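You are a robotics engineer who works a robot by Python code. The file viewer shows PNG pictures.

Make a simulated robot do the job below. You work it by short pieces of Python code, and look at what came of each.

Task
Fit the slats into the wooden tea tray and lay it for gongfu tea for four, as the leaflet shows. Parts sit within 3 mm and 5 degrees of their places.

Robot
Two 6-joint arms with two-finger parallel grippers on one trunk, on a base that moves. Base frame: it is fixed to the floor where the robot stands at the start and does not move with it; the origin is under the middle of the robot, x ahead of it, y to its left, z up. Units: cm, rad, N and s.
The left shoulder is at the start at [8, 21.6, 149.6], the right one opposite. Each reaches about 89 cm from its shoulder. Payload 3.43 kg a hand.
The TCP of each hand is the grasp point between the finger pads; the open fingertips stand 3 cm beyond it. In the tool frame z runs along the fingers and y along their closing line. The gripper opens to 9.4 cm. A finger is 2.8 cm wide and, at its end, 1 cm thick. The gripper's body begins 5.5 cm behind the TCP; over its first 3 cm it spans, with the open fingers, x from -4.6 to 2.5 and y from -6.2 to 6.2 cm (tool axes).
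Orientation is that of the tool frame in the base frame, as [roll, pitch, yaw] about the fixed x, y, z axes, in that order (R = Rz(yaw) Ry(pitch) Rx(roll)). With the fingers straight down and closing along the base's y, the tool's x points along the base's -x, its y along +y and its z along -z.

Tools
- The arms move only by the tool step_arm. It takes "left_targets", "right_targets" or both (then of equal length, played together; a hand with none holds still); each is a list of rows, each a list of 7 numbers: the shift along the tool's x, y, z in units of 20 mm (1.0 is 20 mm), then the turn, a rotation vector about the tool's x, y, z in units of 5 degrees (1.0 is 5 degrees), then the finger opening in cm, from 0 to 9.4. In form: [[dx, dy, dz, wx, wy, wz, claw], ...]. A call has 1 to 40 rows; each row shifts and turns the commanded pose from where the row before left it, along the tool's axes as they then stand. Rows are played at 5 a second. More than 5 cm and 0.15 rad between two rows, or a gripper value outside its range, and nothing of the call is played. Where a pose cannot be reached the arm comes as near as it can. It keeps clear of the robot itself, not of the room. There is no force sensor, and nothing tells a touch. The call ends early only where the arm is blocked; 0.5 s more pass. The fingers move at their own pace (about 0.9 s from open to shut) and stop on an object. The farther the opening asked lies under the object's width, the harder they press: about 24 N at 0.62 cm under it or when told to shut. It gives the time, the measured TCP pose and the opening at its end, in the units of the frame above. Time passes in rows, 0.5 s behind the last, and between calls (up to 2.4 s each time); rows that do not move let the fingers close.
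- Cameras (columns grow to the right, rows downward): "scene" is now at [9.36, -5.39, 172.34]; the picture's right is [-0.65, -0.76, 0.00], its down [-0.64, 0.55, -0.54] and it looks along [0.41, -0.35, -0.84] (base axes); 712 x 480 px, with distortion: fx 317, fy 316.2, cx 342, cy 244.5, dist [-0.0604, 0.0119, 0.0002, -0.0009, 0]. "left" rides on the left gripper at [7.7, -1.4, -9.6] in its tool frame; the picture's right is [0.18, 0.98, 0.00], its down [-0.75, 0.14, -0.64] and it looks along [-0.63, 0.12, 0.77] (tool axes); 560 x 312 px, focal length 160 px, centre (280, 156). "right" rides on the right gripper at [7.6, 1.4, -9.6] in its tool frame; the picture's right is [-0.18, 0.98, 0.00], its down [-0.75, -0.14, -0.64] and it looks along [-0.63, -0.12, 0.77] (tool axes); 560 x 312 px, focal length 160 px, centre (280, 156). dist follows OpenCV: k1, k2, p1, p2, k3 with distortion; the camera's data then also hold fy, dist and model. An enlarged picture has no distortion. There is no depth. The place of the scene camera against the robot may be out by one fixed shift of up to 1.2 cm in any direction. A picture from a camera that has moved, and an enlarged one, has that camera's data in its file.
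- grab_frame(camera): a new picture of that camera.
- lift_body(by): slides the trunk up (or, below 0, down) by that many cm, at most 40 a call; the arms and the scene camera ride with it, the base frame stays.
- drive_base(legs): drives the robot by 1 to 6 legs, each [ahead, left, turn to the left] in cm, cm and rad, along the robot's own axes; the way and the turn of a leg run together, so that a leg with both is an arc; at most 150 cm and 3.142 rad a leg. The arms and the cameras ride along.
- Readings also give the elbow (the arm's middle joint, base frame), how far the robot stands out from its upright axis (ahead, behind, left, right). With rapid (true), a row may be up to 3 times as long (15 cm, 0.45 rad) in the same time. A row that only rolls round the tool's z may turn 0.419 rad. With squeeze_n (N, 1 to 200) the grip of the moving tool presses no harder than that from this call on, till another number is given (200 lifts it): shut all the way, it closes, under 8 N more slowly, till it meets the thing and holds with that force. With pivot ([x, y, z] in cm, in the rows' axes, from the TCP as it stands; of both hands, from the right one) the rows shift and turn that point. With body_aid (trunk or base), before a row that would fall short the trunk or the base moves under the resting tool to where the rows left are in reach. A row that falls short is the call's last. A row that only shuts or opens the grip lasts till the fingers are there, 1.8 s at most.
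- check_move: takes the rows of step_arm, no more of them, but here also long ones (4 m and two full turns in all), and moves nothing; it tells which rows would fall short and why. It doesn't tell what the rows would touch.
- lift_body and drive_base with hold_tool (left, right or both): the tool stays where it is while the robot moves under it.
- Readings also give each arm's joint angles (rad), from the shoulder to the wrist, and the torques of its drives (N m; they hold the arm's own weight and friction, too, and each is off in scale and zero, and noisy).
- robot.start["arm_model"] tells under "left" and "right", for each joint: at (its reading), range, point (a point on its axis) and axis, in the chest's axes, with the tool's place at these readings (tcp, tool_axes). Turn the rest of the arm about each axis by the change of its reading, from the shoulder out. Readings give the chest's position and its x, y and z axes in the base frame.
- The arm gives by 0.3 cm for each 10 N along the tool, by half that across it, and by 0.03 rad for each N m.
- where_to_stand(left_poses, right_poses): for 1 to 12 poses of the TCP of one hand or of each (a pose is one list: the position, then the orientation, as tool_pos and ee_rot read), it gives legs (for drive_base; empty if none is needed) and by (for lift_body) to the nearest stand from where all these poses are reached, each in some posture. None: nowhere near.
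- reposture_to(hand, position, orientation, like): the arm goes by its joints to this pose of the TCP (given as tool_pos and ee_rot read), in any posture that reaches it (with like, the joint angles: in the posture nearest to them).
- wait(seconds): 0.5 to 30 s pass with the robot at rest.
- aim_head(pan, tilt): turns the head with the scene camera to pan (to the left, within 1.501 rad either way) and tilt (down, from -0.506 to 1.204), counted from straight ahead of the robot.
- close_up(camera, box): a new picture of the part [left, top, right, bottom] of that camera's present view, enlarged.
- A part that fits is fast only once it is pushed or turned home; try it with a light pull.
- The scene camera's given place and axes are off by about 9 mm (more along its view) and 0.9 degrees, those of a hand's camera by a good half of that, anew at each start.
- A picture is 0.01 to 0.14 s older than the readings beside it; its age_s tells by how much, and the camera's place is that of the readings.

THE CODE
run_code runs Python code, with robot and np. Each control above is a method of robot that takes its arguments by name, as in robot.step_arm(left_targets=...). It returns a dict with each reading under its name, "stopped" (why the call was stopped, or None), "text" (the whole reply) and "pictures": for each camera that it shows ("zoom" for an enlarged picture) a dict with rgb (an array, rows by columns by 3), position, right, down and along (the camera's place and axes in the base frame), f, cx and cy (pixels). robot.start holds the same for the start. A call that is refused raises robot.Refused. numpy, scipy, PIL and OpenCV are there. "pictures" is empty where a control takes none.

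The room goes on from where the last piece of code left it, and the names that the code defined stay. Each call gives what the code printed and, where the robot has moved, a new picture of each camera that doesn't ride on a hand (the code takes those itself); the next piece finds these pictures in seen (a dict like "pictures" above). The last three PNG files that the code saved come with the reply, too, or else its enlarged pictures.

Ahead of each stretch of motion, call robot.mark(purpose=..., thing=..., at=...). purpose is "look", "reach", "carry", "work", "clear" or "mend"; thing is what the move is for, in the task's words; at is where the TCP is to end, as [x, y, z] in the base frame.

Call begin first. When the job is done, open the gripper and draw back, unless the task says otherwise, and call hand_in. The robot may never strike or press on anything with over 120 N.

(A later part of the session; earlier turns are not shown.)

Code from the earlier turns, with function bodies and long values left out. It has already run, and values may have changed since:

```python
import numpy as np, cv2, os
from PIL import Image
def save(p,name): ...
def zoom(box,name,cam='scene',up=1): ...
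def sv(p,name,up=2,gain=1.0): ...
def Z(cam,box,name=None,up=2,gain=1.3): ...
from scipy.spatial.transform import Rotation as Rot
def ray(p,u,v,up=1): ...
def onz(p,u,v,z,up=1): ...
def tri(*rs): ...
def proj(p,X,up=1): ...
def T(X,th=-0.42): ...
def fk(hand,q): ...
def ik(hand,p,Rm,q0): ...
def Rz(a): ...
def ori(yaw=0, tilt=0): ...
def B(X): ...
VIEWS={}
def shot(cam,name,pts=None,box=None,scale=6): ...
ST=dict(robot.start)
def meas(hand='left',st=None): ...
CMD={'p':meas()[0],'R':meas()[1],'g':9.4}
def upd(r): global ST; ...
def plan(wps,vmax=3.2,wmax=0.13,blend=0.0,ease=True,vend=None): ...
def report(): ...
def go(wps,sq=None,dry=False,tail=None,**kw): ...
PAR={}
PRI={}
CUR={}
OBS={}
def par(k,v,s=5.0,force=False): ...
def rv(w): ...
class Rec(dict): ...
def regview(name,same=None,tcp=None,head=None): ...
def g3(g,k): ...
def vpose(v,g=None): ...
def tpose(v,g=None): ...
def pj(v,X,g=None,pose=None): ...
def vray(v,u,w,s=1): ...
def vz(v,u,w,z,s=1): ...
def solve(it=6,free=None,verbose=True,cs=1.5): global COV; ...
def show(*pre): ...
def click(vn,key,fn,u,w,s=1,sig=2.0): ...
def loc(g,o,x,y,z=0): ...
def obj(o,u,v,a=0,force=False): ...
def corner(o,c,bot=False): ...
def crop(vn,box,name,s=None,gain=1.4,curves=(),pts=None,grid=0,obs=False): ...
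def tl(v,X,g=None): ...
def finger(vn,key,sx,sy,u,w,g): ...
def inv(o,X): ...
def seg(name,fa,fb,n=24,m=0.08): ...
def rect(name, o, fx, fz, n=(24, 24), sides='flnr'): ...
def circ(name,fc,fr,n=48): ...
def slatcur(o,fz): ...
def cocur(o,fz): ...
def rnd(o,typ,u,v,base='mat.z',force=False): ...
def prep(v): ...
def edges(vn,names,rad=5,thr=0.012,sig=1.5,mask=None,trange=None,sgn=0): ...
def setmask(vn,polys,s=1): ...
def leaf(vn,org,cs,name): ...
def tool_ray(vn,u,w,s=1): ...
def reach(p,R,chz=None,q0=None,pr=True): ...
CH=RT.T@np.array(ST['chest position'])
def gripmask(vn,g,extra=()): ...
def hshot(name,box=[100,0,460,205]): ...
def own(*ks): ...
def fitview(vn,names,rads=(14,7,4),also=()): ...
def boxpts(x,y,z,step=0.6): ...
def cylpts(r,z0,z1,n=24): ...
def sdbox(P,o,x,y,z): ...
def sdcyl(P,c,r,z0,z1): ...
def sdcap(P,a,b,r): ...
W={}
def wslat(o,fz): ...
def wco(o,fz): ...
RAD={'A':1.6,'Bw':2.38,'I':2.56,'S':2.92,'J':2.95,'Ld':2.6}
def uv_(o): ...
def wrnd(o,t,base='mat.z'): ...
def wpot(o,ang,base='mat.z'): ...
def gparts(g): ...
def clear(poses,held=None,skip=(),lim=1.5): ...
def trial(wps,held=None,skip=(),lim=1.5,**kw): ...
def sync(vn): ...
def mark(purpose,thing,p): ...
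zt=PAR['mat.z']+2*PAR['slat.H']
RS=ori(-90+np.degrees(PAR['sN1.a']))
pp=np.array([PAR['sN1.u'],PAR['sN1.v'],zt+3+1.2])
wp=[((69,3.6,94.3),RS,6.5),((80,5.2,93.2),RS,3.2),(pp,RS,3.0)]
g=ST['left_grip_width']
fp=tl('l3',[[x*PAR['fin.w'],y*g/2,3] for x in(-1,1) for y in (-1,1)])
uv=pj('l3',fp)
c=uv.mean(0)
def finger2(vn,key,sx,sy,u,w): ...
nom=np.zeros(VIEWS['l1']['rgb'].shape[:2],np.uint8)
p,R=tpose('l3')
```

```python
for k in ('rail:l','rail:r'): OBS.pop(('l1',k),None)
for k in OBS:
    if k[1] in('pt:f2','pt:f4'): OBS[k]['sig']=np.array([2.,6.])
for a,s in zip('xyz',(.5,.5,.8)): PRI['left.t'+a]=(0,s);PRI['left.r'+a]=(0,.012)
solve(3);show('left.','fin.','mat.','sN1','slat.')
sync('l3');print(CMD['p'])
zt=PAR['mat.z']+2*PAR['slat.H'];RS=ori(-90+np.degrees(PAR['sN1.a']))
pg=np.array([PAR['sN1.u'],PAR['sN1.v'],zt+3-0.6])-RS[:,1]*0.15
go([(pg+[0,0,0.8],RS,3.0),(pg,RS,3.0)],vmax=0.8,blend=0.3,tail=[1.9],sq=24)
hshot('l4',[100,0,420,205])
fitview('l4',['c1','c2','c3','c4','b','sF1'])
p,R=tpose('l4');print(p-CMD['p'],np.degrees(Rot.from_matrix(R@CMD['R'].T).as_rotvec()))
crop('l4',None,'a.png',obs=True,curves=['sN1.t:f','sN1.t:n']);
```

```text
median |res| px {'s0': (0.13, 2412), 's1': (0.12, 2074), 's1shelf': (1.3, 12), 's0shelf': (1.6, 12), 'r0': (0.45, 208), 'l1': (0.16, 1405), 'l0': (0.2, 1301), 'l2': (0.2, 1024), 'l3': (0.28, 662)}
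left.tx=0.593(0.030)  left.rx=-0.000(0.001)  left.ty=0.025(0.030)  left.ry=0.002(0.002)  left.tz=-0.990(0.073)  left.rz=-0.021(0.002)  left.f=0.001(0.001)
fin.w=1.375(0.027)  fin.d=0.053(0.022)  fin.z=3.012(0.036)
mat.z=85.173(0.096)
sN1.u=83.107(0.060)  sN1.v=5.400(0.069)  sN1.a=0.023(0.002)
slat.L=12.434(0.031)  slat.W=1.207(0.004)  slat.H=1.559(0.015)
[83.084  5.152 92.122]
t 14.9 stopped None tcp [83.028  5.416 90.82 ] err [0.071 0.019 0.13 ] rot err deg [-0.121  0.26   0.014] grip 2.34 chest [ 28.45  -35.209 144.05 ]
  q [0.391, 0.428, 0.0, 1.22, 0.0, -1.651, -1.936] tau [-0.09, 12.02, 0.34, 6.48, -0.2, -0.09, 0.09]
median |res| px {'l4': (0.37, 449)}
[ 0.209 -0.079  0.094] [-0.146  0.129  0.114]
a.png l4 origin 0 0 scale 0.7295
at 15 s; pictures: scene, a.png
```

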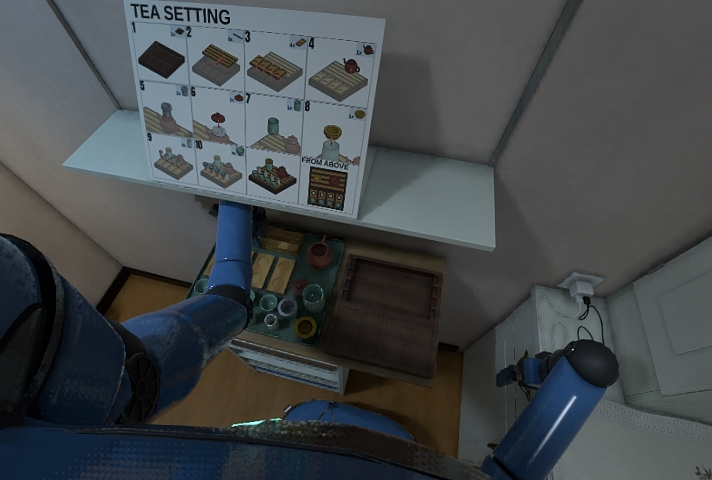

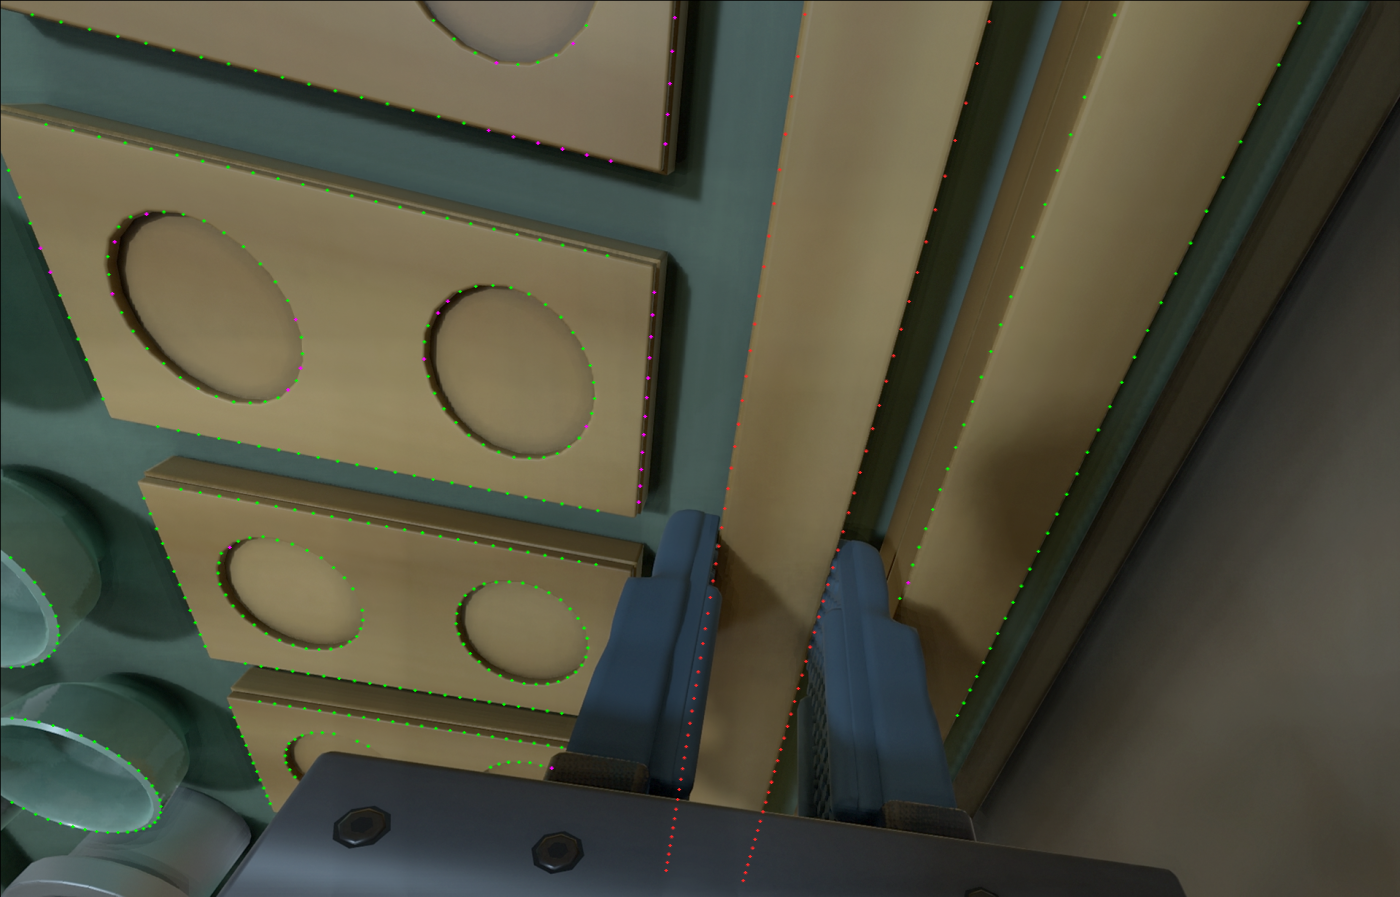

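```python
HELD={}
def hpose(h,v,g=None):
    g=PAR if g is None else g
    p,R=tpose(v,g) if not isinstance(v,tuple) else v
    H=HELD[h];return p+R@g3(g,h+'.t'),R@H['R']@rv(g3(g,h+'.r'))
def hl(h,v,X,g=None):
    p,R=hpose(h,v,g);return p+np.atleast_2d(X)@R.T
def hold(h,vn,pw,Rw,st=(.05,.2,.08),sr=(.01,.01,.02)):
    p,R=tpose(vn);HELD[h]=dict(R=R.T@Rw);t=R.T@(pw-p)
    for a,x,s,s2 in zip('xyz',t,st,sr): par(f'{h}.t{a}',x,s,True);par(f'{h}.r{a}',0,s2,True)
def hrect(name,h,fx,fz,n=(8,50),sides='flnr'):
    def c(i,j):
        def f(g,v):
            b=fx(g);return hl(h,v,[b[i],b[2+j],fz(g)],g)[0]
        return f
    for s,(a,b,k) in {'f':(c(1,0),c(1,1),n[1]),'n':(c(0,0),c(0,1),n[1]),'l':(c(0,1),c(1,1),n[0]),'r':(c(0,0),c(1,0),n[0])}.items():
        if s in sides: seg(f'{name}:{s}',a,b,k,m=0.03 if k>20 else .1)
def hpts(h,X):   # object points in the tool frame
    return g3(PAR,h+'.t')+X@(HELD[h]['R']@rv(g3(PAR,h+'.r'))).T
def tool_for(h,pw,Rw):
    R=Rw@(HELD[h]['R']@rv(g3(PAR,h+'.r'))).T;return np.array(pw)-R@g3(PAR,h+'.t'),R
SL=lambda g:(-g['slat.W'],g['slat.W'],-g['slat.L'],g['slat.L'])
def holdslat(h,o,vn,zt):
    hold(h,vn,np.array([PAR[o+'.u'],PAR[o+'.v'],zt]),Rz(PAR[o+'.a']),st=(.03,.2,.05),sr=(.004,.01,.02));hrect(h+'.t',h,SL,lambda g:0)
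    for rad in (12,6,3): edges(vn,[h+'.t:f',h+'.t:n'],rad);solve(3,free=own(h),verbose=False)
    show(h+'.');W.pop(o,None)
solve(3)
holdslat('h1','sN1','l4',PAR['mat.z']+2*PAR['slat.H'])
show('l4.','left.','slat.','mat.')
c=pj('l4',tl('l4',[0,0,3]))[0];g=ST['left_grip_width']
crop('l4',[c[0]-200,c[1]-140,c[0]+200,c[1]+140],'b.png',s=3.5,gain=1.8,pts=tl('l4',[[x*PAR['fin.w'],y*(g/2+PAR['fin.d']),3] for x in(-1,1) for y in (-1,1)]),obs=True)
def TR(x,y,z): return loc(PAR,'tray',x,y,z)
def lean(R,deg): return Rot.from_rotvec(np.radians(deg)*np.array([0,-1,0])).as_matrix()@R   # fingertips swing toward the wall
def tip(p,R): return np.array(p,float)-3*R[:,2]
SP=lambda:boxpts(SL(PAR)[:2],SL(PAR)[2:],(-PAR['slat.H'],0))
def slat_carry(h,k,hover=0.5):
    p0,R0=CMD['p'],CMD['R'];xk=PAR['tray.n0']+k*PAR['tray.np']
    pe,Re=tool_for(h,TR(xk,0,PAR['tray.z']+PAR['slat.H']+hover),Rz(PAR['tray.a']));RL=lean(Re,18)
    return [(np.r_[p0[:2],max(p0[2]+2.2,92.2)],R0),(tip((76,0.5,93.9),RL),RL),(tip((76,-31,93.9),RL),RL),(pe+[-0.3,0,1.6],Re),(pe,Re)],pe
sync('l4');wp,pe=slat_carry('h1',3,hover=0.9);trial(wp,hpts('h1',SP()),blend=4,vmax=3.6)
```

```text
median |res| px {'s0': (0.12, 2412), 's1': (0.12, 2074), 's1shelf': (1.28, 12), 's0shelf': (1.6, 12), 'r0': (0.45, 208), 'l1': (0.16, 1405), 'l0': (0.18, 1301), 'l2': (0.2, 1024), 'l3': (0.28, 662), 'l4': (0.29, 449)}
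h1.tx=0.110(0.030)  h1.rx=-0.000(0.004)  h1.ty=-0.083(0.009)  h1.ry=0.000(0.010)  h1.tz=2.461(0.037)  h1.rz=0.001(0.001)
l4.tx=0.088  l4.rx=-0.000  l4.ty=-0.068  l4.ry=-0.002  l4.tz=-0.015  l4.rz=0.001
left.tx=0.573  left.rx=-0.001  left.ty=0.022  left.ry=0.003  left.tz=-0.994  left.rz=-0.021  left.f=0.000
slat.L=12.408  slat.W=1.205  slat.H=1.557
mat.z=85.236
b.png l4 origin 854 669 scale 3.5
25 rows; ik err 0.0 q5 min -1.76 q6 -1.93 -1.1 q4 0.13 | {'held-sN0': (0.85, 0), 'fingers-sF1': (0.86, 0), 'wrist-shelf': (0.55, 18), 'forearm-shelf': (0.35, 18), 'held-tray': (0.9, 24)}
every row is in reach
at 15 s; pictures: scene, b.png
```

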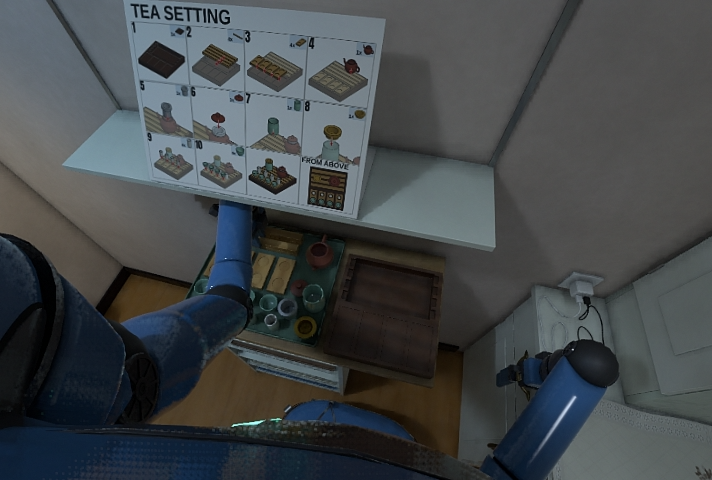

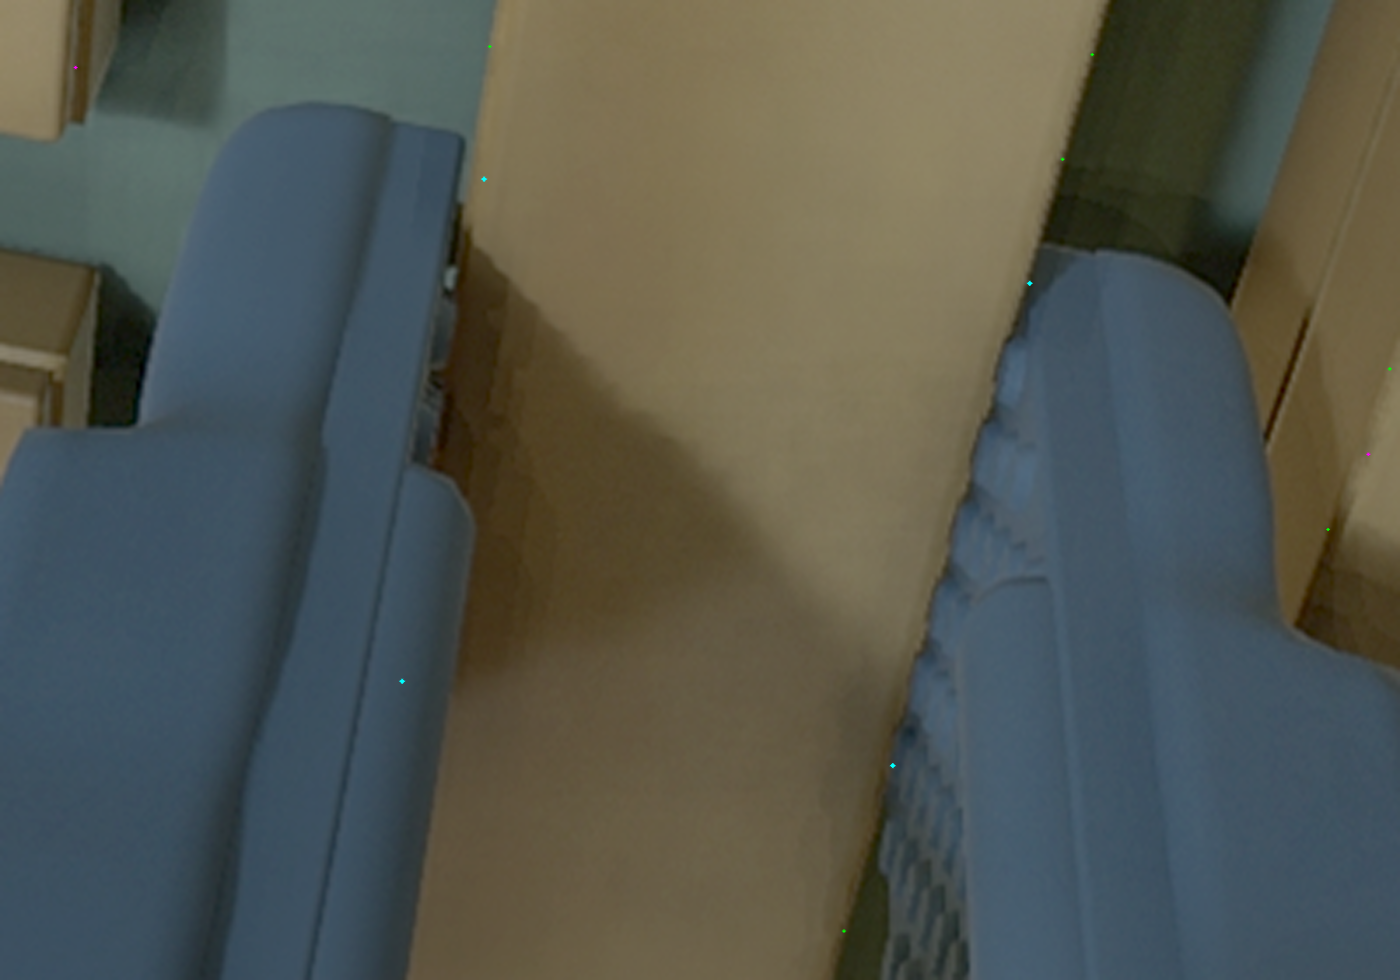

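```python
ims=[]
for vn in ('l1','l2','l3','l4'):
    c=pj(vn,tl(vn,[2.5,-3.0,-5.5]))[0];g=VIEWS[vn]['g'] if 'g' in VIEWS[vn] else 9.4
    print(vn,VIEWS[vn]['cx'],VIEWS[vn]['cy'],c-[VIEWS[vn]['cx'],VIEWS[vn]['cy']], VIEWS[vn]['Rt'].T@(VIEWS[vn]['p0']-VIEWS[vn]['piv']),np.degrees(Rot.from_matrix(VIEWS[vn]['Rt'].T@VIEWS[vn]['R0']).as_rotvec()))
    a=crop(vn,[c[0]-260,c[1]-100,c[0]+340,c[1]+130],None,s=1.2,gain=1.8,pts=tl(vn,[[2.5,y,-5.5] for y in (-4.5,-3,-1.5,0)]));ims.append(a[:270,:715])
Image.fromarray(np.vstack([np.hstack(ims[:2]),np.hstack(ims[2:])])).save('a.png')
```

```text
l1 1678.9767985051387 935.2085020242915 [-402.185  123.504] [ 7.543 -1.554 -9.56 ] [-33.23  -27.517  76.026]
l2 839.3383681096233 935.2085020242915 [-408.204  119.522] [ 7.519 -1.511 -9.58 ] [-33.168 -27.443  76.005]
l3 1319.1888819682342 935.2085020242915 [-415.07   110.809] [ 7.637 -1.405 -9.724] [-33.299 -27.591  75.901]
l4 1079.2636250389287 935.2085020242915 [-389.286  137.847] [ 7.729 -1.632 -9.588] [-33.246 -27.543  75.937]
at 15 s; pictures: a.png
```

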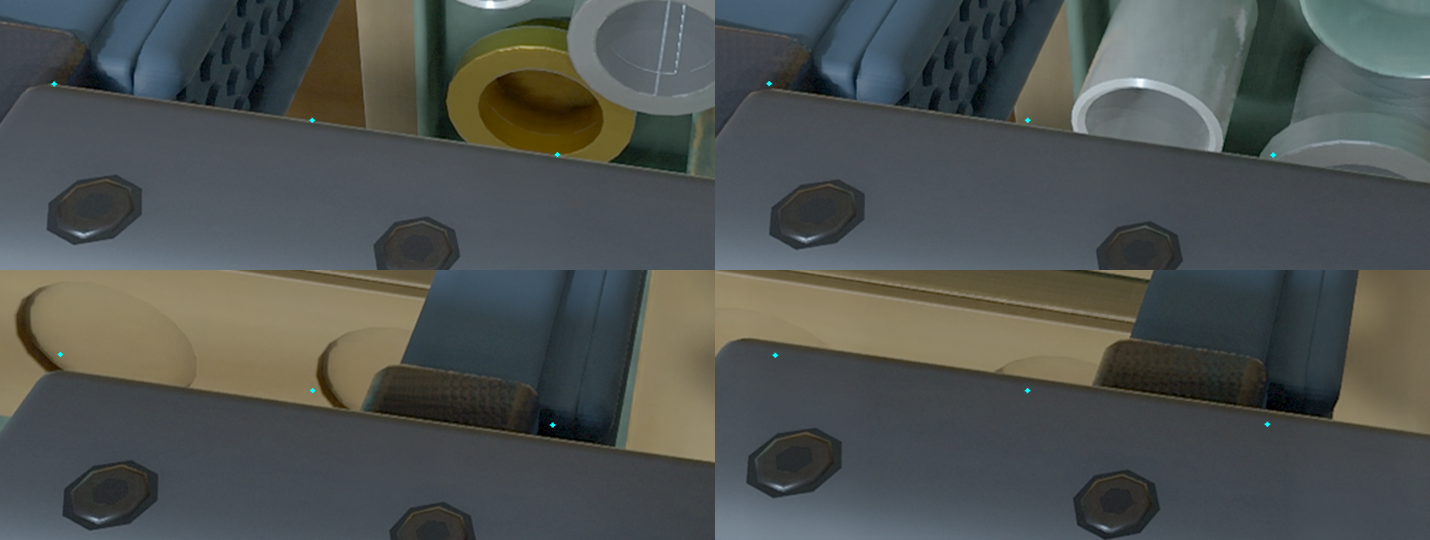

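```python
LV=['l0','l1','l2','l3','l4']
TCT=np.mean([VIEWS[n]['Rt'].T@(VIEWS[n]['p0']-VIEWS[n]['piv']) for n in LV],0);RCT=Rot.from_matrix([VIEWS[n]['Rt'].T@VIEWS[n]['R0'] for n in LV]).mean().as_matrix();print(TCT)
def rigid(vn):
    v=VIEWS[vn]
    if 'raw' not in v: v['raw']=(v['piv'].copy(),v['Rt'].copy(),v['p0'].copy(),v['R0'].copy())
    pt,Rt,pc,Rc=v['raw'];R2=Rc@RCT.T;p2=pc-R2@TCT;v['src']=((pt,Rt),(p2,R2))
    R=Rot.from_matrix([Rt,R2]).mean().as_matrix();p=(pt+p2)/2
    v.update(piv=p,Rt=R,p0=p+R@TCT,R0=R@RCT)
    for a in 'xyz': PRI[f'{vn}.t{a}']=(0,0.055);PRI[f'{vn}.r{a}']=(0,0.0016)
for n in LV: rigid(n)
def hshot(name,box=[100,0,460,205]):
    shot('left',name,box=box);regview(name);rigid(name);LV.append(name);VIEWS[name]['g']=ST['left_grip_width'];VIEWS[name]['cmd']=(CMD['p'].copy(),CMD['R'].copy());gripmask(name,ST['left_grip_width'])
for k in [k for k in OBS if k[1].startswith('h1')]: OBS.pop(k)
PRI['l3.fo']=(0,0.05)
solve(5);show('left.','fin.','rail.','l3.f','mat.','slat.','tray.u','tray.v','tray.z','shelf.')
def srcres():
    for n in LV:
        p,R=tpose(n);print(n,*[np.r_[a-p,np.degrees(Rot.from_matrix(b@R.T).as_rotvec())].round(2) for a,b in VIEWS[n]['src']])
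srcres()
holdslat('h1','sN1','l4',PAR['mat.z']+2*PAR['slat.H'])
c=pj('l4',tl('l4',[0,0,3]))[0];g=ST['left_grip_width']
crop('l4',[c[0]-200,c[1]-140,c[0]+200,c[1]+140],'b.png',s=2.5,gain=1.8,pts=tl('l4',[[x*PAR['fin.w'],y*(g/2+PAR['fin.d']),3] for x in(-1,1) for y in (-1,1)]),obs=True);
```

```text
[ 7.623 -1.521 -9.615]
median |res| px {'s0': (0.13, 2412), 's1': (0.12, 2074), 's1shelf': (1.28, 12), 's0shelf': (1.59, 12), 'r0': (0.44, 208), 'l1': (0.16, 1405), 'l0': (0.18, 1301), 'l2': (0.2, 1024), 'l3': (0.27, 662), 'l4': (0.29, 449)}
left.tx=0.556(0.025)  left.rx=-0.001(0.001)  left.ty=0.039(0.028)  left.ry=0.002(0.001)  left.tz=-0.918(0.068)  left.rz=-0.019(0.001)  left.f=0.000(0.001)
fin.w=1.385(0.026)  fin.d=0.049(0.021)  fin.z=3.012(0.036)
rail.w=4.551  rail.x=2.496(0.037)  rail.z=-5.505(0.035)
l3.fo=-0.017(0.020)  l3.fg=0.003(0.013)
mat.z=85.228(0.079)
slat.L=12.387(0.024)  slat.W=1.203(0.003)  slat.H=1.554(0.015)
tray.u=71.535(0.079)
tray.v=-35.888(0.092)
tray.z=88.375(0.078)
shelf.u=82.397(0.090)  shelf.v=-5.792(0.068)  shelf.a=0.023(0.002)  shelf.z=121.766(0.094)  shelf.b=9.969(0.040)  shelf.w=44.561(0.094)  shelf.h=1.392(0.056)
l0 [ 0.05  0.02  0.01 -0.03  0.08  0.  ] [-0.01  0.01  0.02 -0.03 -0.02  0.05]
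l1 [ 0.08  0.04  0.03 -0.07 -0.06  0.04] [ 0.04 -0.04 -0.03 -0.03 -0.09 -0.02]
l2 [-0.05  0.01  0.01 -0.11 -0.02  0.04] [-0.05 -0.08 -0.05  0.01 -0.03  0.02]
l3 [-0.06  0.   -0.07  0.07  0.01  0.  ] [ 0.05  0.01  0.05 -0.    0.01  0.03]
l4 [ 0.03 -0.02  0.03  0.02  0.08 -0.08] [-0.08  0.08  0.01  0.02  0.08 -0.07]
h1.tx=-0.048(0.030)  h1.rx=-0.000(0.004)  h1.ty=-0.005(0.009)  h1.ry=0.000(0.010)  h1.tz=2.457(0.037)  h1.rz=0.001(0.001)
b.png l4 origin 851 660 scale 2.5
at 15 s; pictures: b.png
```

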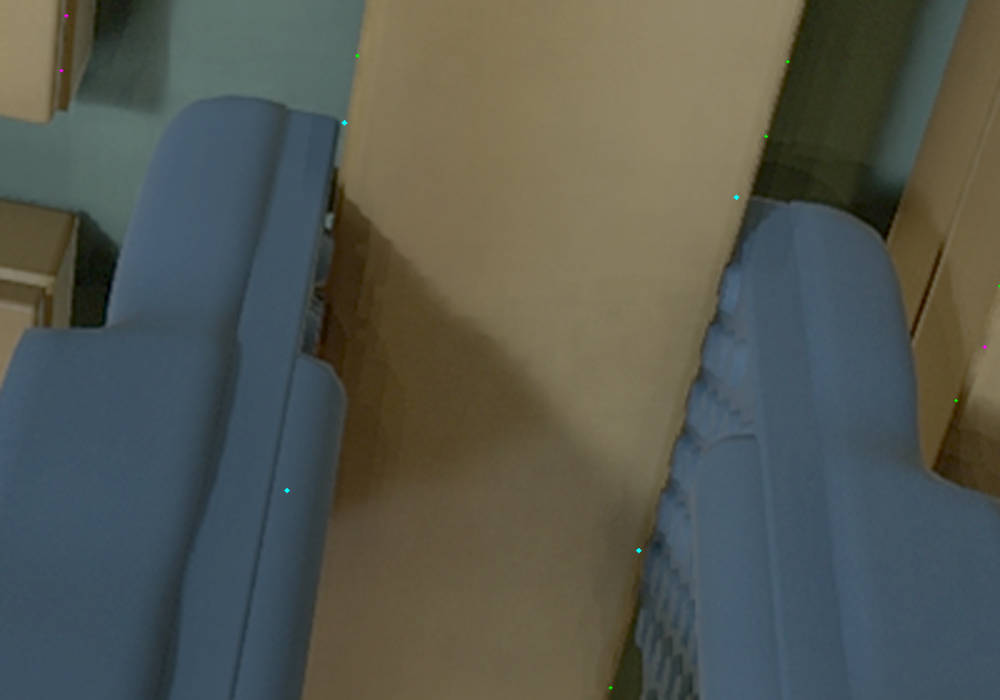

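```python
def slat_carry(h,k,hover=0.5):
    p0,R0=CMD['p'],CMD['R'];xk=PAR['tray.n0']+k*PAR['tray.np']
    pe,Re=tool_for(h,TR(xk,0,PAR['tray.z']+PAR['slat.H']+hover),Rz(PAR['tray.a']));RL=lean(Re,20);RM=lean(Re,13)
    w=[(np.r_[p0[:2],max(p0[2]+2.0,91.5)],R0),(tip((78.5,4,91.6),RM),RM),(tip((75.8,-1,94.0),RL),RL),(tip((75.8,-31,94.0),RL),RL)]
    if k>=2: w+=[(tip((78,-35.3,91.7),RM),RM),(pe+[-0.8,0,0.9],Re)]
    else: w+=[(pe+[0,0.3,1.8],lean(Re,3))]
    return w+[(pe,Re)],pe
sync('l4');wp,pe=slat_carry('h1',3,hover=0.7);trial(wp,hpts('h1',SP()),blend=3,vmax=3.6,lim=2)
```

```text
27 rows; ik err 0.0 q5 min -1.74 q6 -1.96 -1.04 q4 0.16 | {'fingers-sN0': (1.86, 0), 'held-sN0': (0.85, 0), 'fingers-sF1': (0.92, 0), 'held-sF1': (1.62, 0), 'held-sF0': (1.97, 0), 'wrist-shelf': (1.66, 6), 'forearm-shelf': (1.46, 6), 'held-pot': (1.98, 7), 'held-tray': (0.7, 26), 'fingers-tray': (1.7, 26)}
every row is in reach
at 15 s; pictures: scene
```

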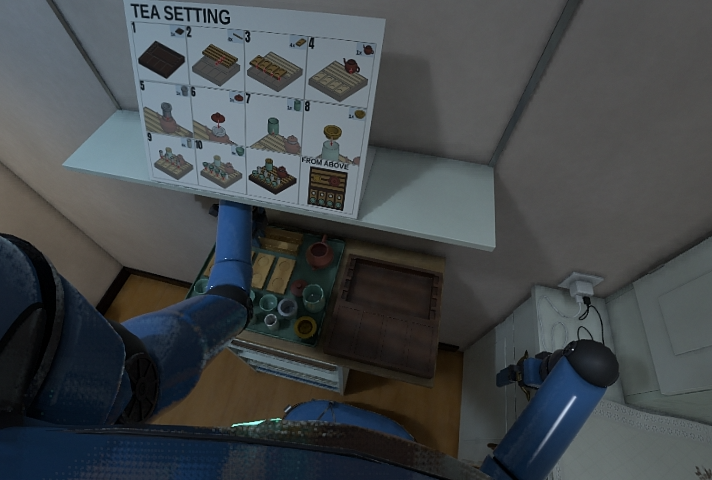

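```python
mark('carry','slat',pe-[0,0,1.4])
go(wp,blend=3,vmax=3.6)
def sshot(name,pts):
    shot('scene',name,pts=pts);regview(name)
TRAYP=[TR(x,y,z) for x in(-15,15) for y in (-14.5,14.5) for z in (85,90)]
hshot('l5',[40,0,460,205]);sshot('s2',TRAYP)
crop('l5',None,'a.png',gain=1.8,curves=[k for k in CUR if k.startswith('tray.') or k.startswith('h1')])
crop('s2',None,'b.png',gain=1.8,curves=[k for k in CUR if k.startswith('tray.')]);
```

```text
t 20.8 stopped None tcp [ 83.046 -35.777  93.12 ] err [ 0.019 -0.194  0.033] rot err deg [-0.207 -0.137  0.17 ] grip 2.34 chest [ 28.48  -35.229 144.05 ]
  q [-0.438, 0.461, 0.0, 1.237, 0.007, -1.696, -1.101] tau [0.14, 11.94, 0.32, 6.91, -0.16, -0.32, 0.06]
a.png l5 origin 0 0 scale 0.5558
b.png s2 origin 0 0 scale 1.2063
at 21 s; pictures: scene, a.png, b.png
```

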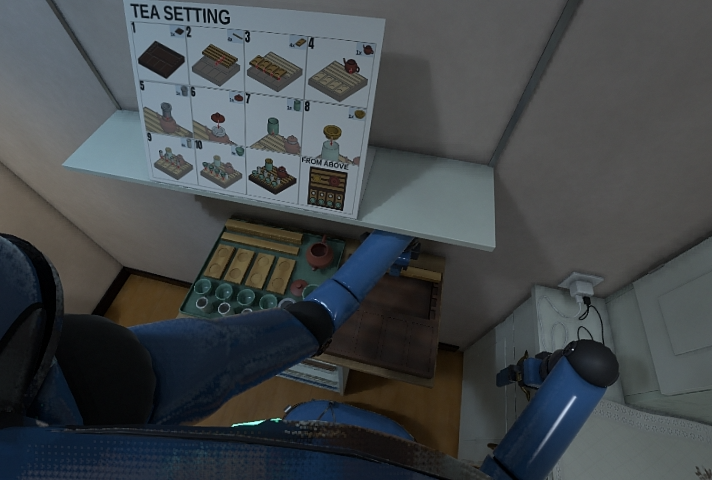

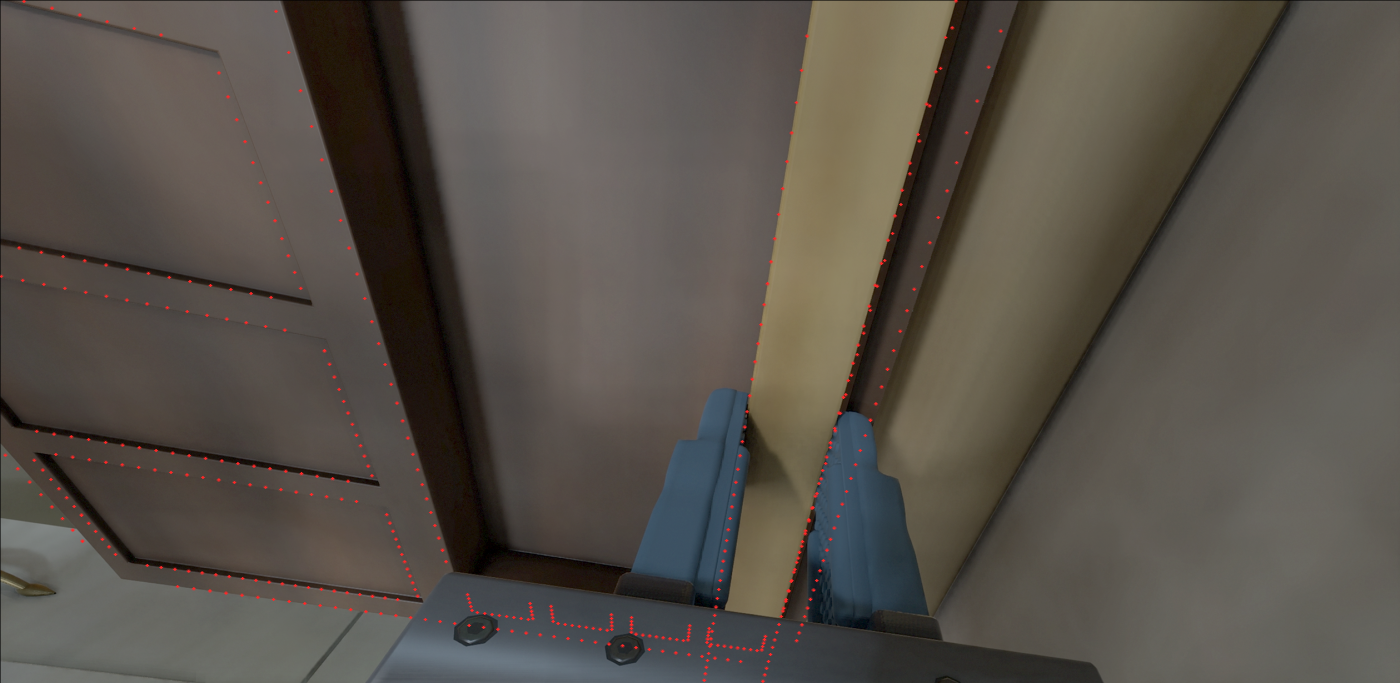

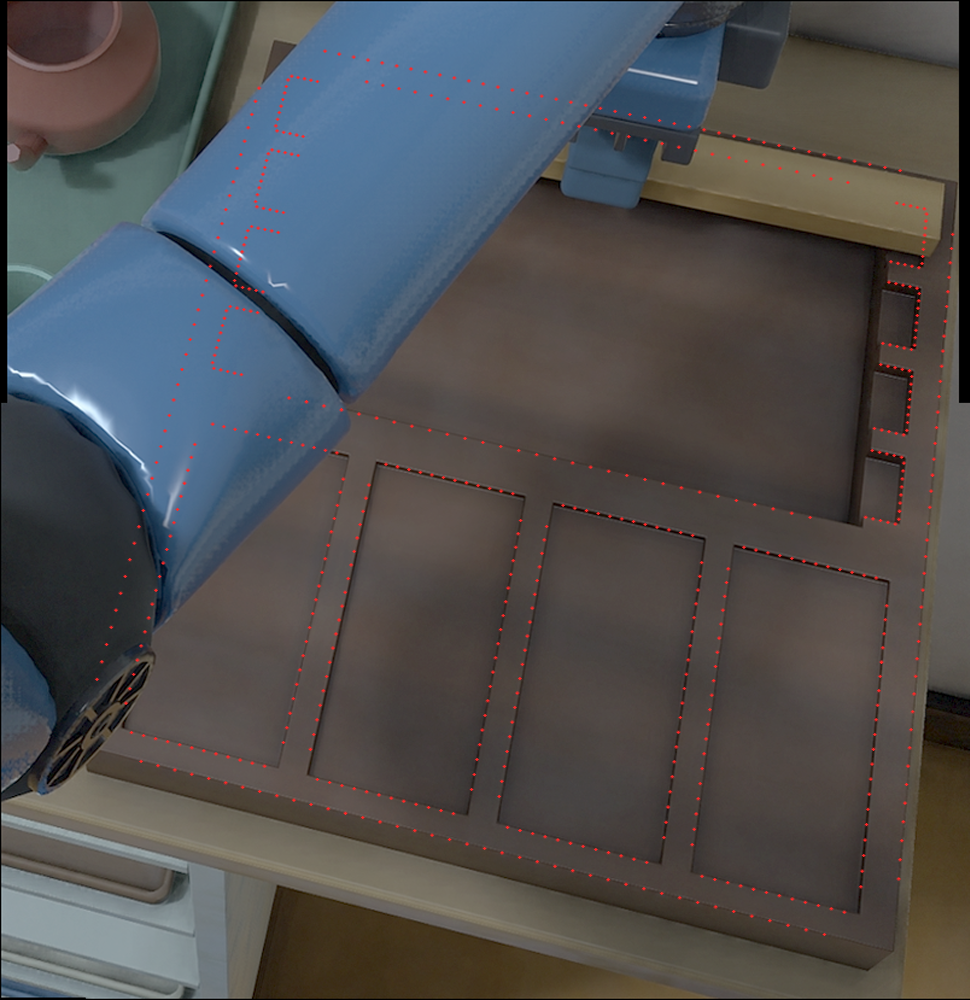

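```python
def hpose(h,v,g=None):
    g=PAR if g is None else g
    v=VIEWS[v] if isinstance(v,str) else v
    p,R=tpose(v.get('tool',v),g)
    return p+R@g3(g,h+'.t'),R@HELD[h]['R']@rv(g3(g,h+'.r'))
def hull(m,vn,X):
    uv=pj(vn,X);uv=uv[np.isfinite(uv).all(1)]
    if len(uv)>2: cv2.fillConvexPoly(m,cv2.convexHull(np.round(uv.clip(-2e4,2e4)).astype(np.int32)),1)
SPH=np.random.RandomState(0).randn(200,3);SPH/=np.linalg.norm(SPH,axis=1)[:,None]
def armmask(vn,tool=None):
    v=VIEWS[vn];m=np.zeros(v['rgb'].shape[:2],np.uint8);pts=fk('left',ST['left_joint angles'])[2]+CH
    if tool: v['tool']=tool
    for a,b,ra,rb in [(5,4,4.3,4.8),(4,3,5,7),(3,1,7,8)]: hull(m,vn,np.vstack([pts[a]+SPH*ra,pts[b]+SPH*rb]))
    p,R=tpose(tool) if tool else meas();g=ST['left_grip_width']
    for X in [boxpts((-2.7,2.7),(-4.8,4.8),(-12.5,-5.3),3),boxpts((-5.8,-2.5),(-2.6,2.6),(-14,-7),3),cylpts(3.6,-20,-12),boxpts((6,10.8),(-3.5,1.3),(-13,-8.3),3)]+[boxpts((-1.55,1.55),(s*(g/2-.1),s*(g/2+1.6)),(-7,3.1),3) for s in(-1,1)]: hull(m,vn,p+X@R.T)
    m|=cv2.dilate((v['rgb'].max(2)==0).astype(np.uint8),np.ones((9,9),np.uint8));v['mask']=m
def withmask(vn,*Xs):
    m=VIEWS[vn]['mask'].copy()
    for X in Xs: hull(m,vn,X)
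    return m
def grow(X,d=0.15):
    c=X.mean(0);return X+np.sign(X-c)*d
def slatfit(h,ln,sn,extra_l=(),extra_s=(),occ=()):
    armmask(sn,ln);hrect(h+'.b',h,SL,lambda g:-g['slat.H'],sides='n')
    for rad in (10,5,3):
        X=hl(h,ln,grow(SP()))
        edges(ln,['tray.o','tray.p','tray.bas',*extra_l],rad*1.3,mask=withmask(ln,X,*occ),thr=0.008);edges(sn,['tray.',*extra_s],rad*.6+1,mask=withmask(sn,X,*occ))
        solve(3,free=own(ln,sn),verbose=False,cs=max(1.5,rad/3))
    for rad in (6,3):
        edges(ln,[h+'.t:f',h+'.t:n'],rad);edges(sn,[h+'.t:f',h+'.t:n',h+'.t:r',h+'.b'],rad)
        solve(3,free=own(ln,sn,h),verbose=rad==3)
def slatres(h,ln,k):
    xk=PAR['tray.n0']+k*PAR['tray.np']
    for y in (1,-1): X=inv('tray',hl(h,ln,[0,y*PAR['slat.L'],-PAR['slat.H']])[0]);print('end',y,'du,dv,height over tray top',(X-[xk,y*PAR['slat.L'],PAR['tray.z']]).round(3))
    print('roll deg',np.degrees(Rot.from_matrix(hpose(h,ln)[1]).as_rotvec()).round(2))
PRI['h1.tx']=(PAR['h1.tx'],0.05)
slatfit('h1','l5','s2');slatres('h1','l5',3)
solve(3);slatres('h1','l5',3);show('h1.','l5.','left.','slat.','tray.');srcres()
crop('l5',None,'a.png',gain=1.8,obs=True);crop('s2',[450,60,820,300],'b.png',gain=1.8,obs=True);
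```

```text
median |res| px {'l4': (0.1, 41), 'l5': (0.33, 240), 's2': (0.16, 426)}
end 1 du,dv,height over tray top [-0.115 -0.121  0.665]
end -1 du,dv,height over tray top [-0.027 -0.121  0.776]
roll deg [-0.25 -0.33  1.46]
median |res| px {'s0': (0.13, 2412), 's1': (0.12, 2074), 's1shelf': (1.31, 12), 's0shelf': (1.57, 12), 'r0': (0.42, 208), 'l1': (0.16, 1405), 'l0': (0.18, 1301), 'l2': (0.21, 1024), 'l3': (0.27, 662), 'l4': (0.27, 490), 'l5': (0.3, 240), 's2': (0.13, 426)}
end 1 du,dv,height over tray top [-0.116 -0.128  0.678]
end -1 du,dv,height over tray top [-0.025 -0.127  0.784]
roll deg [-0.24 -0.37  1.56]
h1.tx=-0.040(0.035)  h1.rx=0.000(0.003)  h1.ty=-0.003(0.016)  h1.ry=-0.004(0.008)  h1.tz=2.454(0.039)  h1.rz=0.003(0.002)
l5.tx=-0.045(0.045)  l5.rx=0.000(0.001)  l5.ty=0.011(0.045)  l5.ry=0.000(0.001)  l5.tz=0.010(0.033)  l5.rz=0.000(0.001)
left.tx=0.546(0.021)  left.rx=-0.001(0.001)  left.ty=0.039(0.026)  left.ry=0.003(0.001)  left.tz=-0.953(0.046)  left.rz=-0.021(0.001)  left.f=0.001(0.001)
slat.L=12.397(0.018)  slat.W=1.204(0.002)  slat.H=1.548(0.015)
tray.u=71.627(0.045)  tray.v=-35.920(0.053)  tray.a=0.024(0.001)  tray.z=88.370(0.053)  tray.b=14.205(0.017)  tray.w=13.514(0.016)  tray.p0=-13.375(0.017)  tray.p1=-2.093(0.009)  tray.pw=2.736(0.004)  tray.pp=6.403(0.008)  tray.pc=0.000  tray.n0=1.282(0.011)  tray.np=3.404(0.006)  tray.nw=1.271(0.006)  tray.nl=12.482(0.016)  tray.bl=11.227(0.500)  tray.b0=-0.462(0.009)  tray.b1=13.209(0.020)  tray.nd=0.721(0.023)  tray.pd=0.300  tray.bd=2.728(0.027)
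l0 [ 0.07  0.02  0.   -0.02  0.07  0.  ] [ 0.01  0.02  0.02 -0.02 -0.02  0.05]
l1 [ 0.07  0.05  0.03 -0.07 -0.06  0.04] [ 0.03 -0.02 -0.03 -0.03 -0.09 -0.03]
l2 [-0.07  0.03  0.01 -0.11 -0.01  0.04] [-0.06 -0.06 -0.04  0.02 -0.03  0.01]
l3 [-0.09 -0.01 -0.06  0.07  0.02 -0.  ] [ 0.03 -0.01  0.06 -0.    0.01  0.03]
l4 [ 0.01 -0.03  0.04  0.02  0.09 -0.09] [-0.1   0.07  0.01  0.02  0.09 -0.08]
l5 [ 0.   -0.06  0.02  0.06 -0.03 -0.03] [ 0.09  0.04 -0.04 -0.06 -0.    0.01]
a.png l5 origin 0 0 scale 0.5558
b.png s2 origin 450 60 scale 3.9548
at 21 s; pictures: a.png, b.png
```

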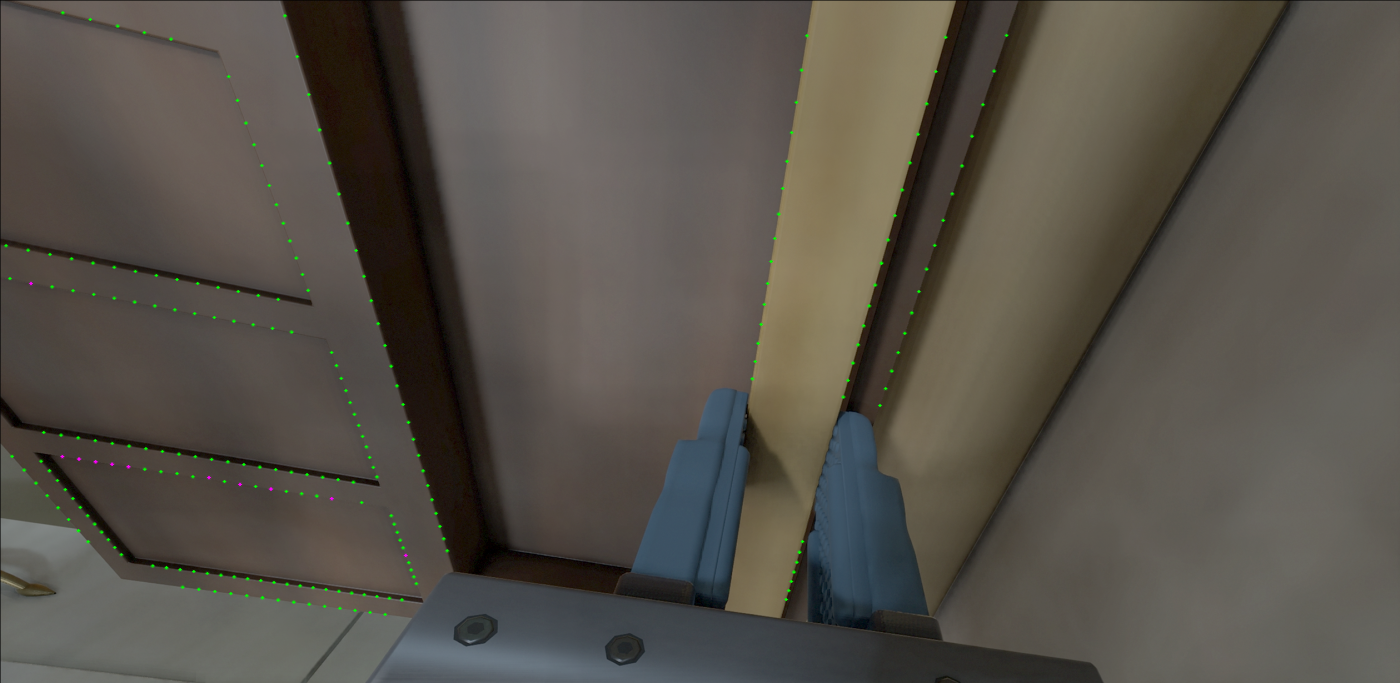

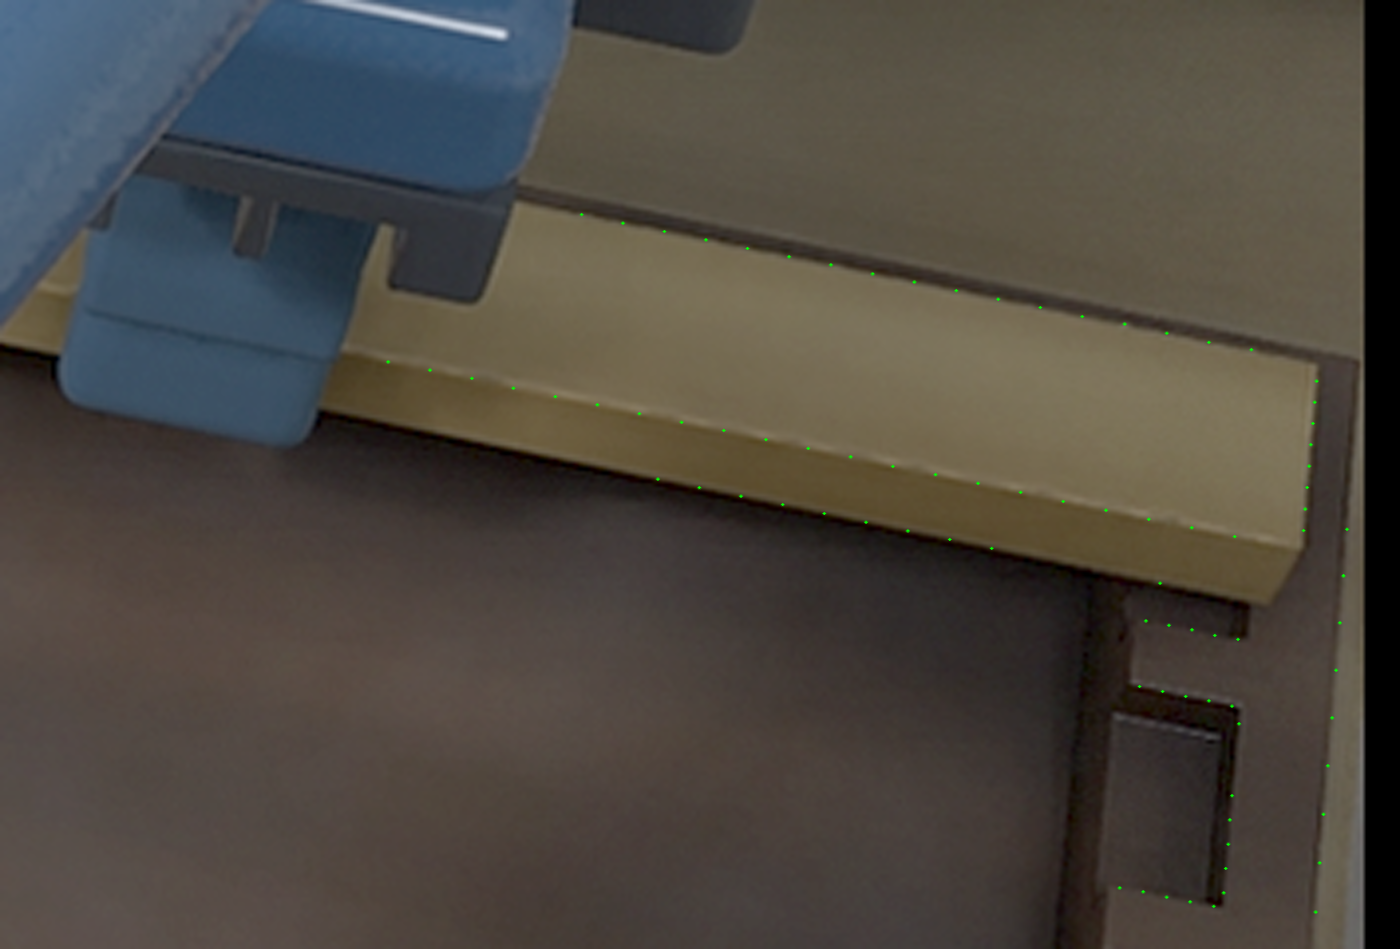

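```python
def slat_to(h,k,hgt,du=0,dv=0):
    return tool_for(h,TR(PAR['tray.n0']+k*PAR['tray.np']+du,dv,PAR['tray.z']+PAR['slat.H']+hgt),Rz(PAR['tray.a']))
sync('l5');p,R=slat_to('h1',3,0.2);print(p-CMD['p'])
go([(p,R)],vmax=0.3)
RP=[TR(x,y,z) for x in(-6,15) for y in (-14.5,3) for z in (88,90)]
hshot('l6',[40,0,380,205]);sshot('s3',RP)
slatfit('h1','l6','s3');slatres('h1','l6',3)
```

```text
[ 0.094  0.113 -0.531]
t 21.7 stopped None tcp [ 83.208 -35.551  92.59 ] err [0.069 0.05  0.018] rot err deg [ 0.151  0.127 -0.283] grip 2.34 chest [ 28.463 -35.215 144.05 ]
  q [-0.435, 0.473, 0.0, 1.204, 0.005, -1.686, -1.114] tau [0.27, 12.15, 0.92, 6.08, 0.04, -0.24, -0.01]
median |res| px {'l4': (0.11, 41), 'l5': (0.06, 38), 's2': (0.16, 56), 'l6': (0.29, 236), 's3': (0.13, 286)}
end 1 du,dv,height over tray top [0.123 0.014 0.282]
end -1 du,dv,height over tray top [0.001 0.014 0.208]
roll deg [0.17 0.02 1.07]
at 22 s; pictures: scene, 320_zoom.png, 322_zoom.png, 323_zoom.png
```

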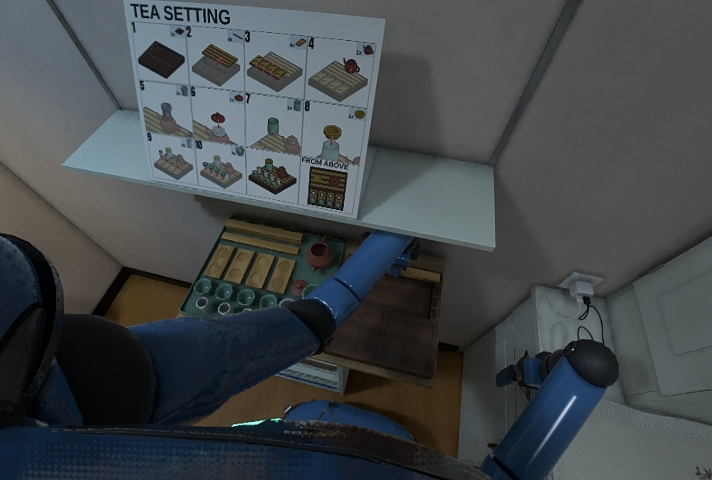

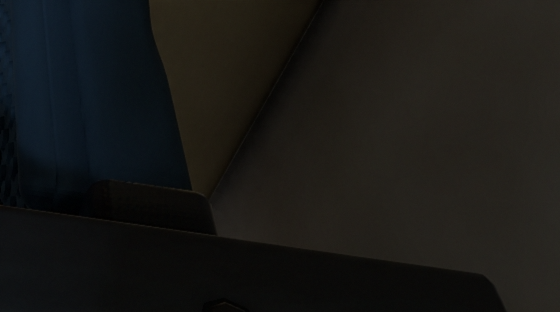

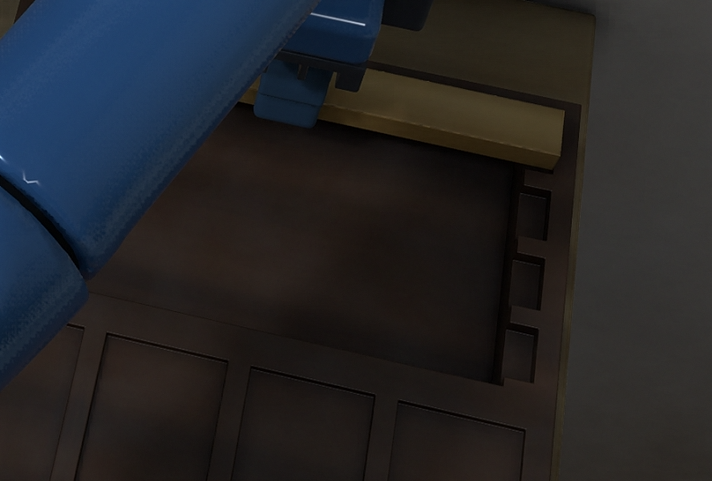

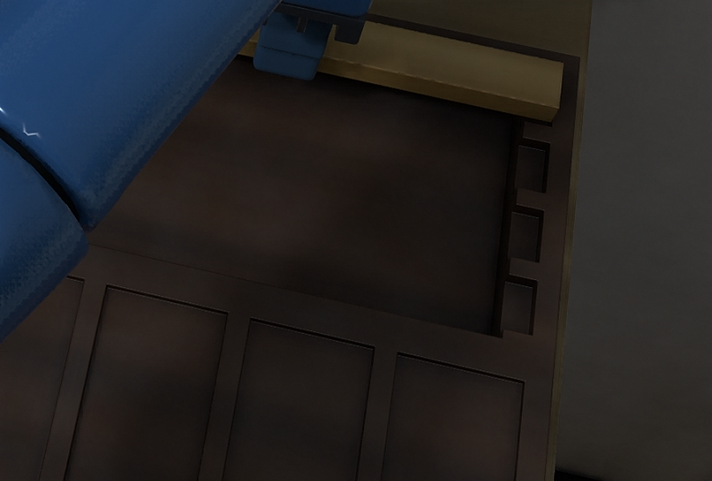

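```python
def partial(Rt,f):
    return Rot.from_rotvec(Rot.from_matrix(Rt@CMD['R'].T).as_rotvec()*f).as_matrix()@CMD['R']
sync('l6');p,R=slat_to('h1',3,-0.3);R=partial(R,0.55);p1=p+[0,0,0.42];print(p-CMD['p'])
go([(p1,R),(p,R)],vmax=0.2)
hshot('l7',[40,0,380,205]);sshot('s4',RP)
slatfit('h1','l7','s4');slatres('h1','l7',3);show('h1.')
crop('s4',[250,0,712,300],'a.png',gain=1.8,obs=True);
```

```text
[-0.063 -0.003 -0.545]
t 22.5 stopped None tcp [ 83.257 -35.463  92.17 ] err [0.113 0.134 0.094] rot err deg [ 0.309  0.057 -0.039] grip 2.34 chest [ 28.439 -35.258 144.05 ]
  q [-0.436, 0.471, 0.0, 1.192, 0.0, -1.674, -1.112] tau [-0.08, 11.4, 0.68, 5.9, 0.09, -0.25, 0.01]
median |res| px {'l4': (0.18, 41), 'l5': (0.15, 38), 's2': (0.18, 56), 'l6': (0.17, 38), 's3': (0.2, 55), 'l7': (0.34, 252), 's4': (0.13, 293)}
end 1 du,dv,height over tray top [ 0.017  0.068 -0.092]
end -1 du,dv,height over tray top [-0.05   0.069 -0.287]
roll deg [ 0.45 -0.08  1.19]
h1.tx=-0.048(0.015)  h1.rx=0.001(0.002)  h1.ty=-0.004(0.005)  h1.ry=-0.009(0.007)  h1.tz=2.457(0.017)  h1.rz=0.003(0.001)
a.png s4 origin 250 0 scale 3.0303
at 23 s; pictures: scene, a.png
```

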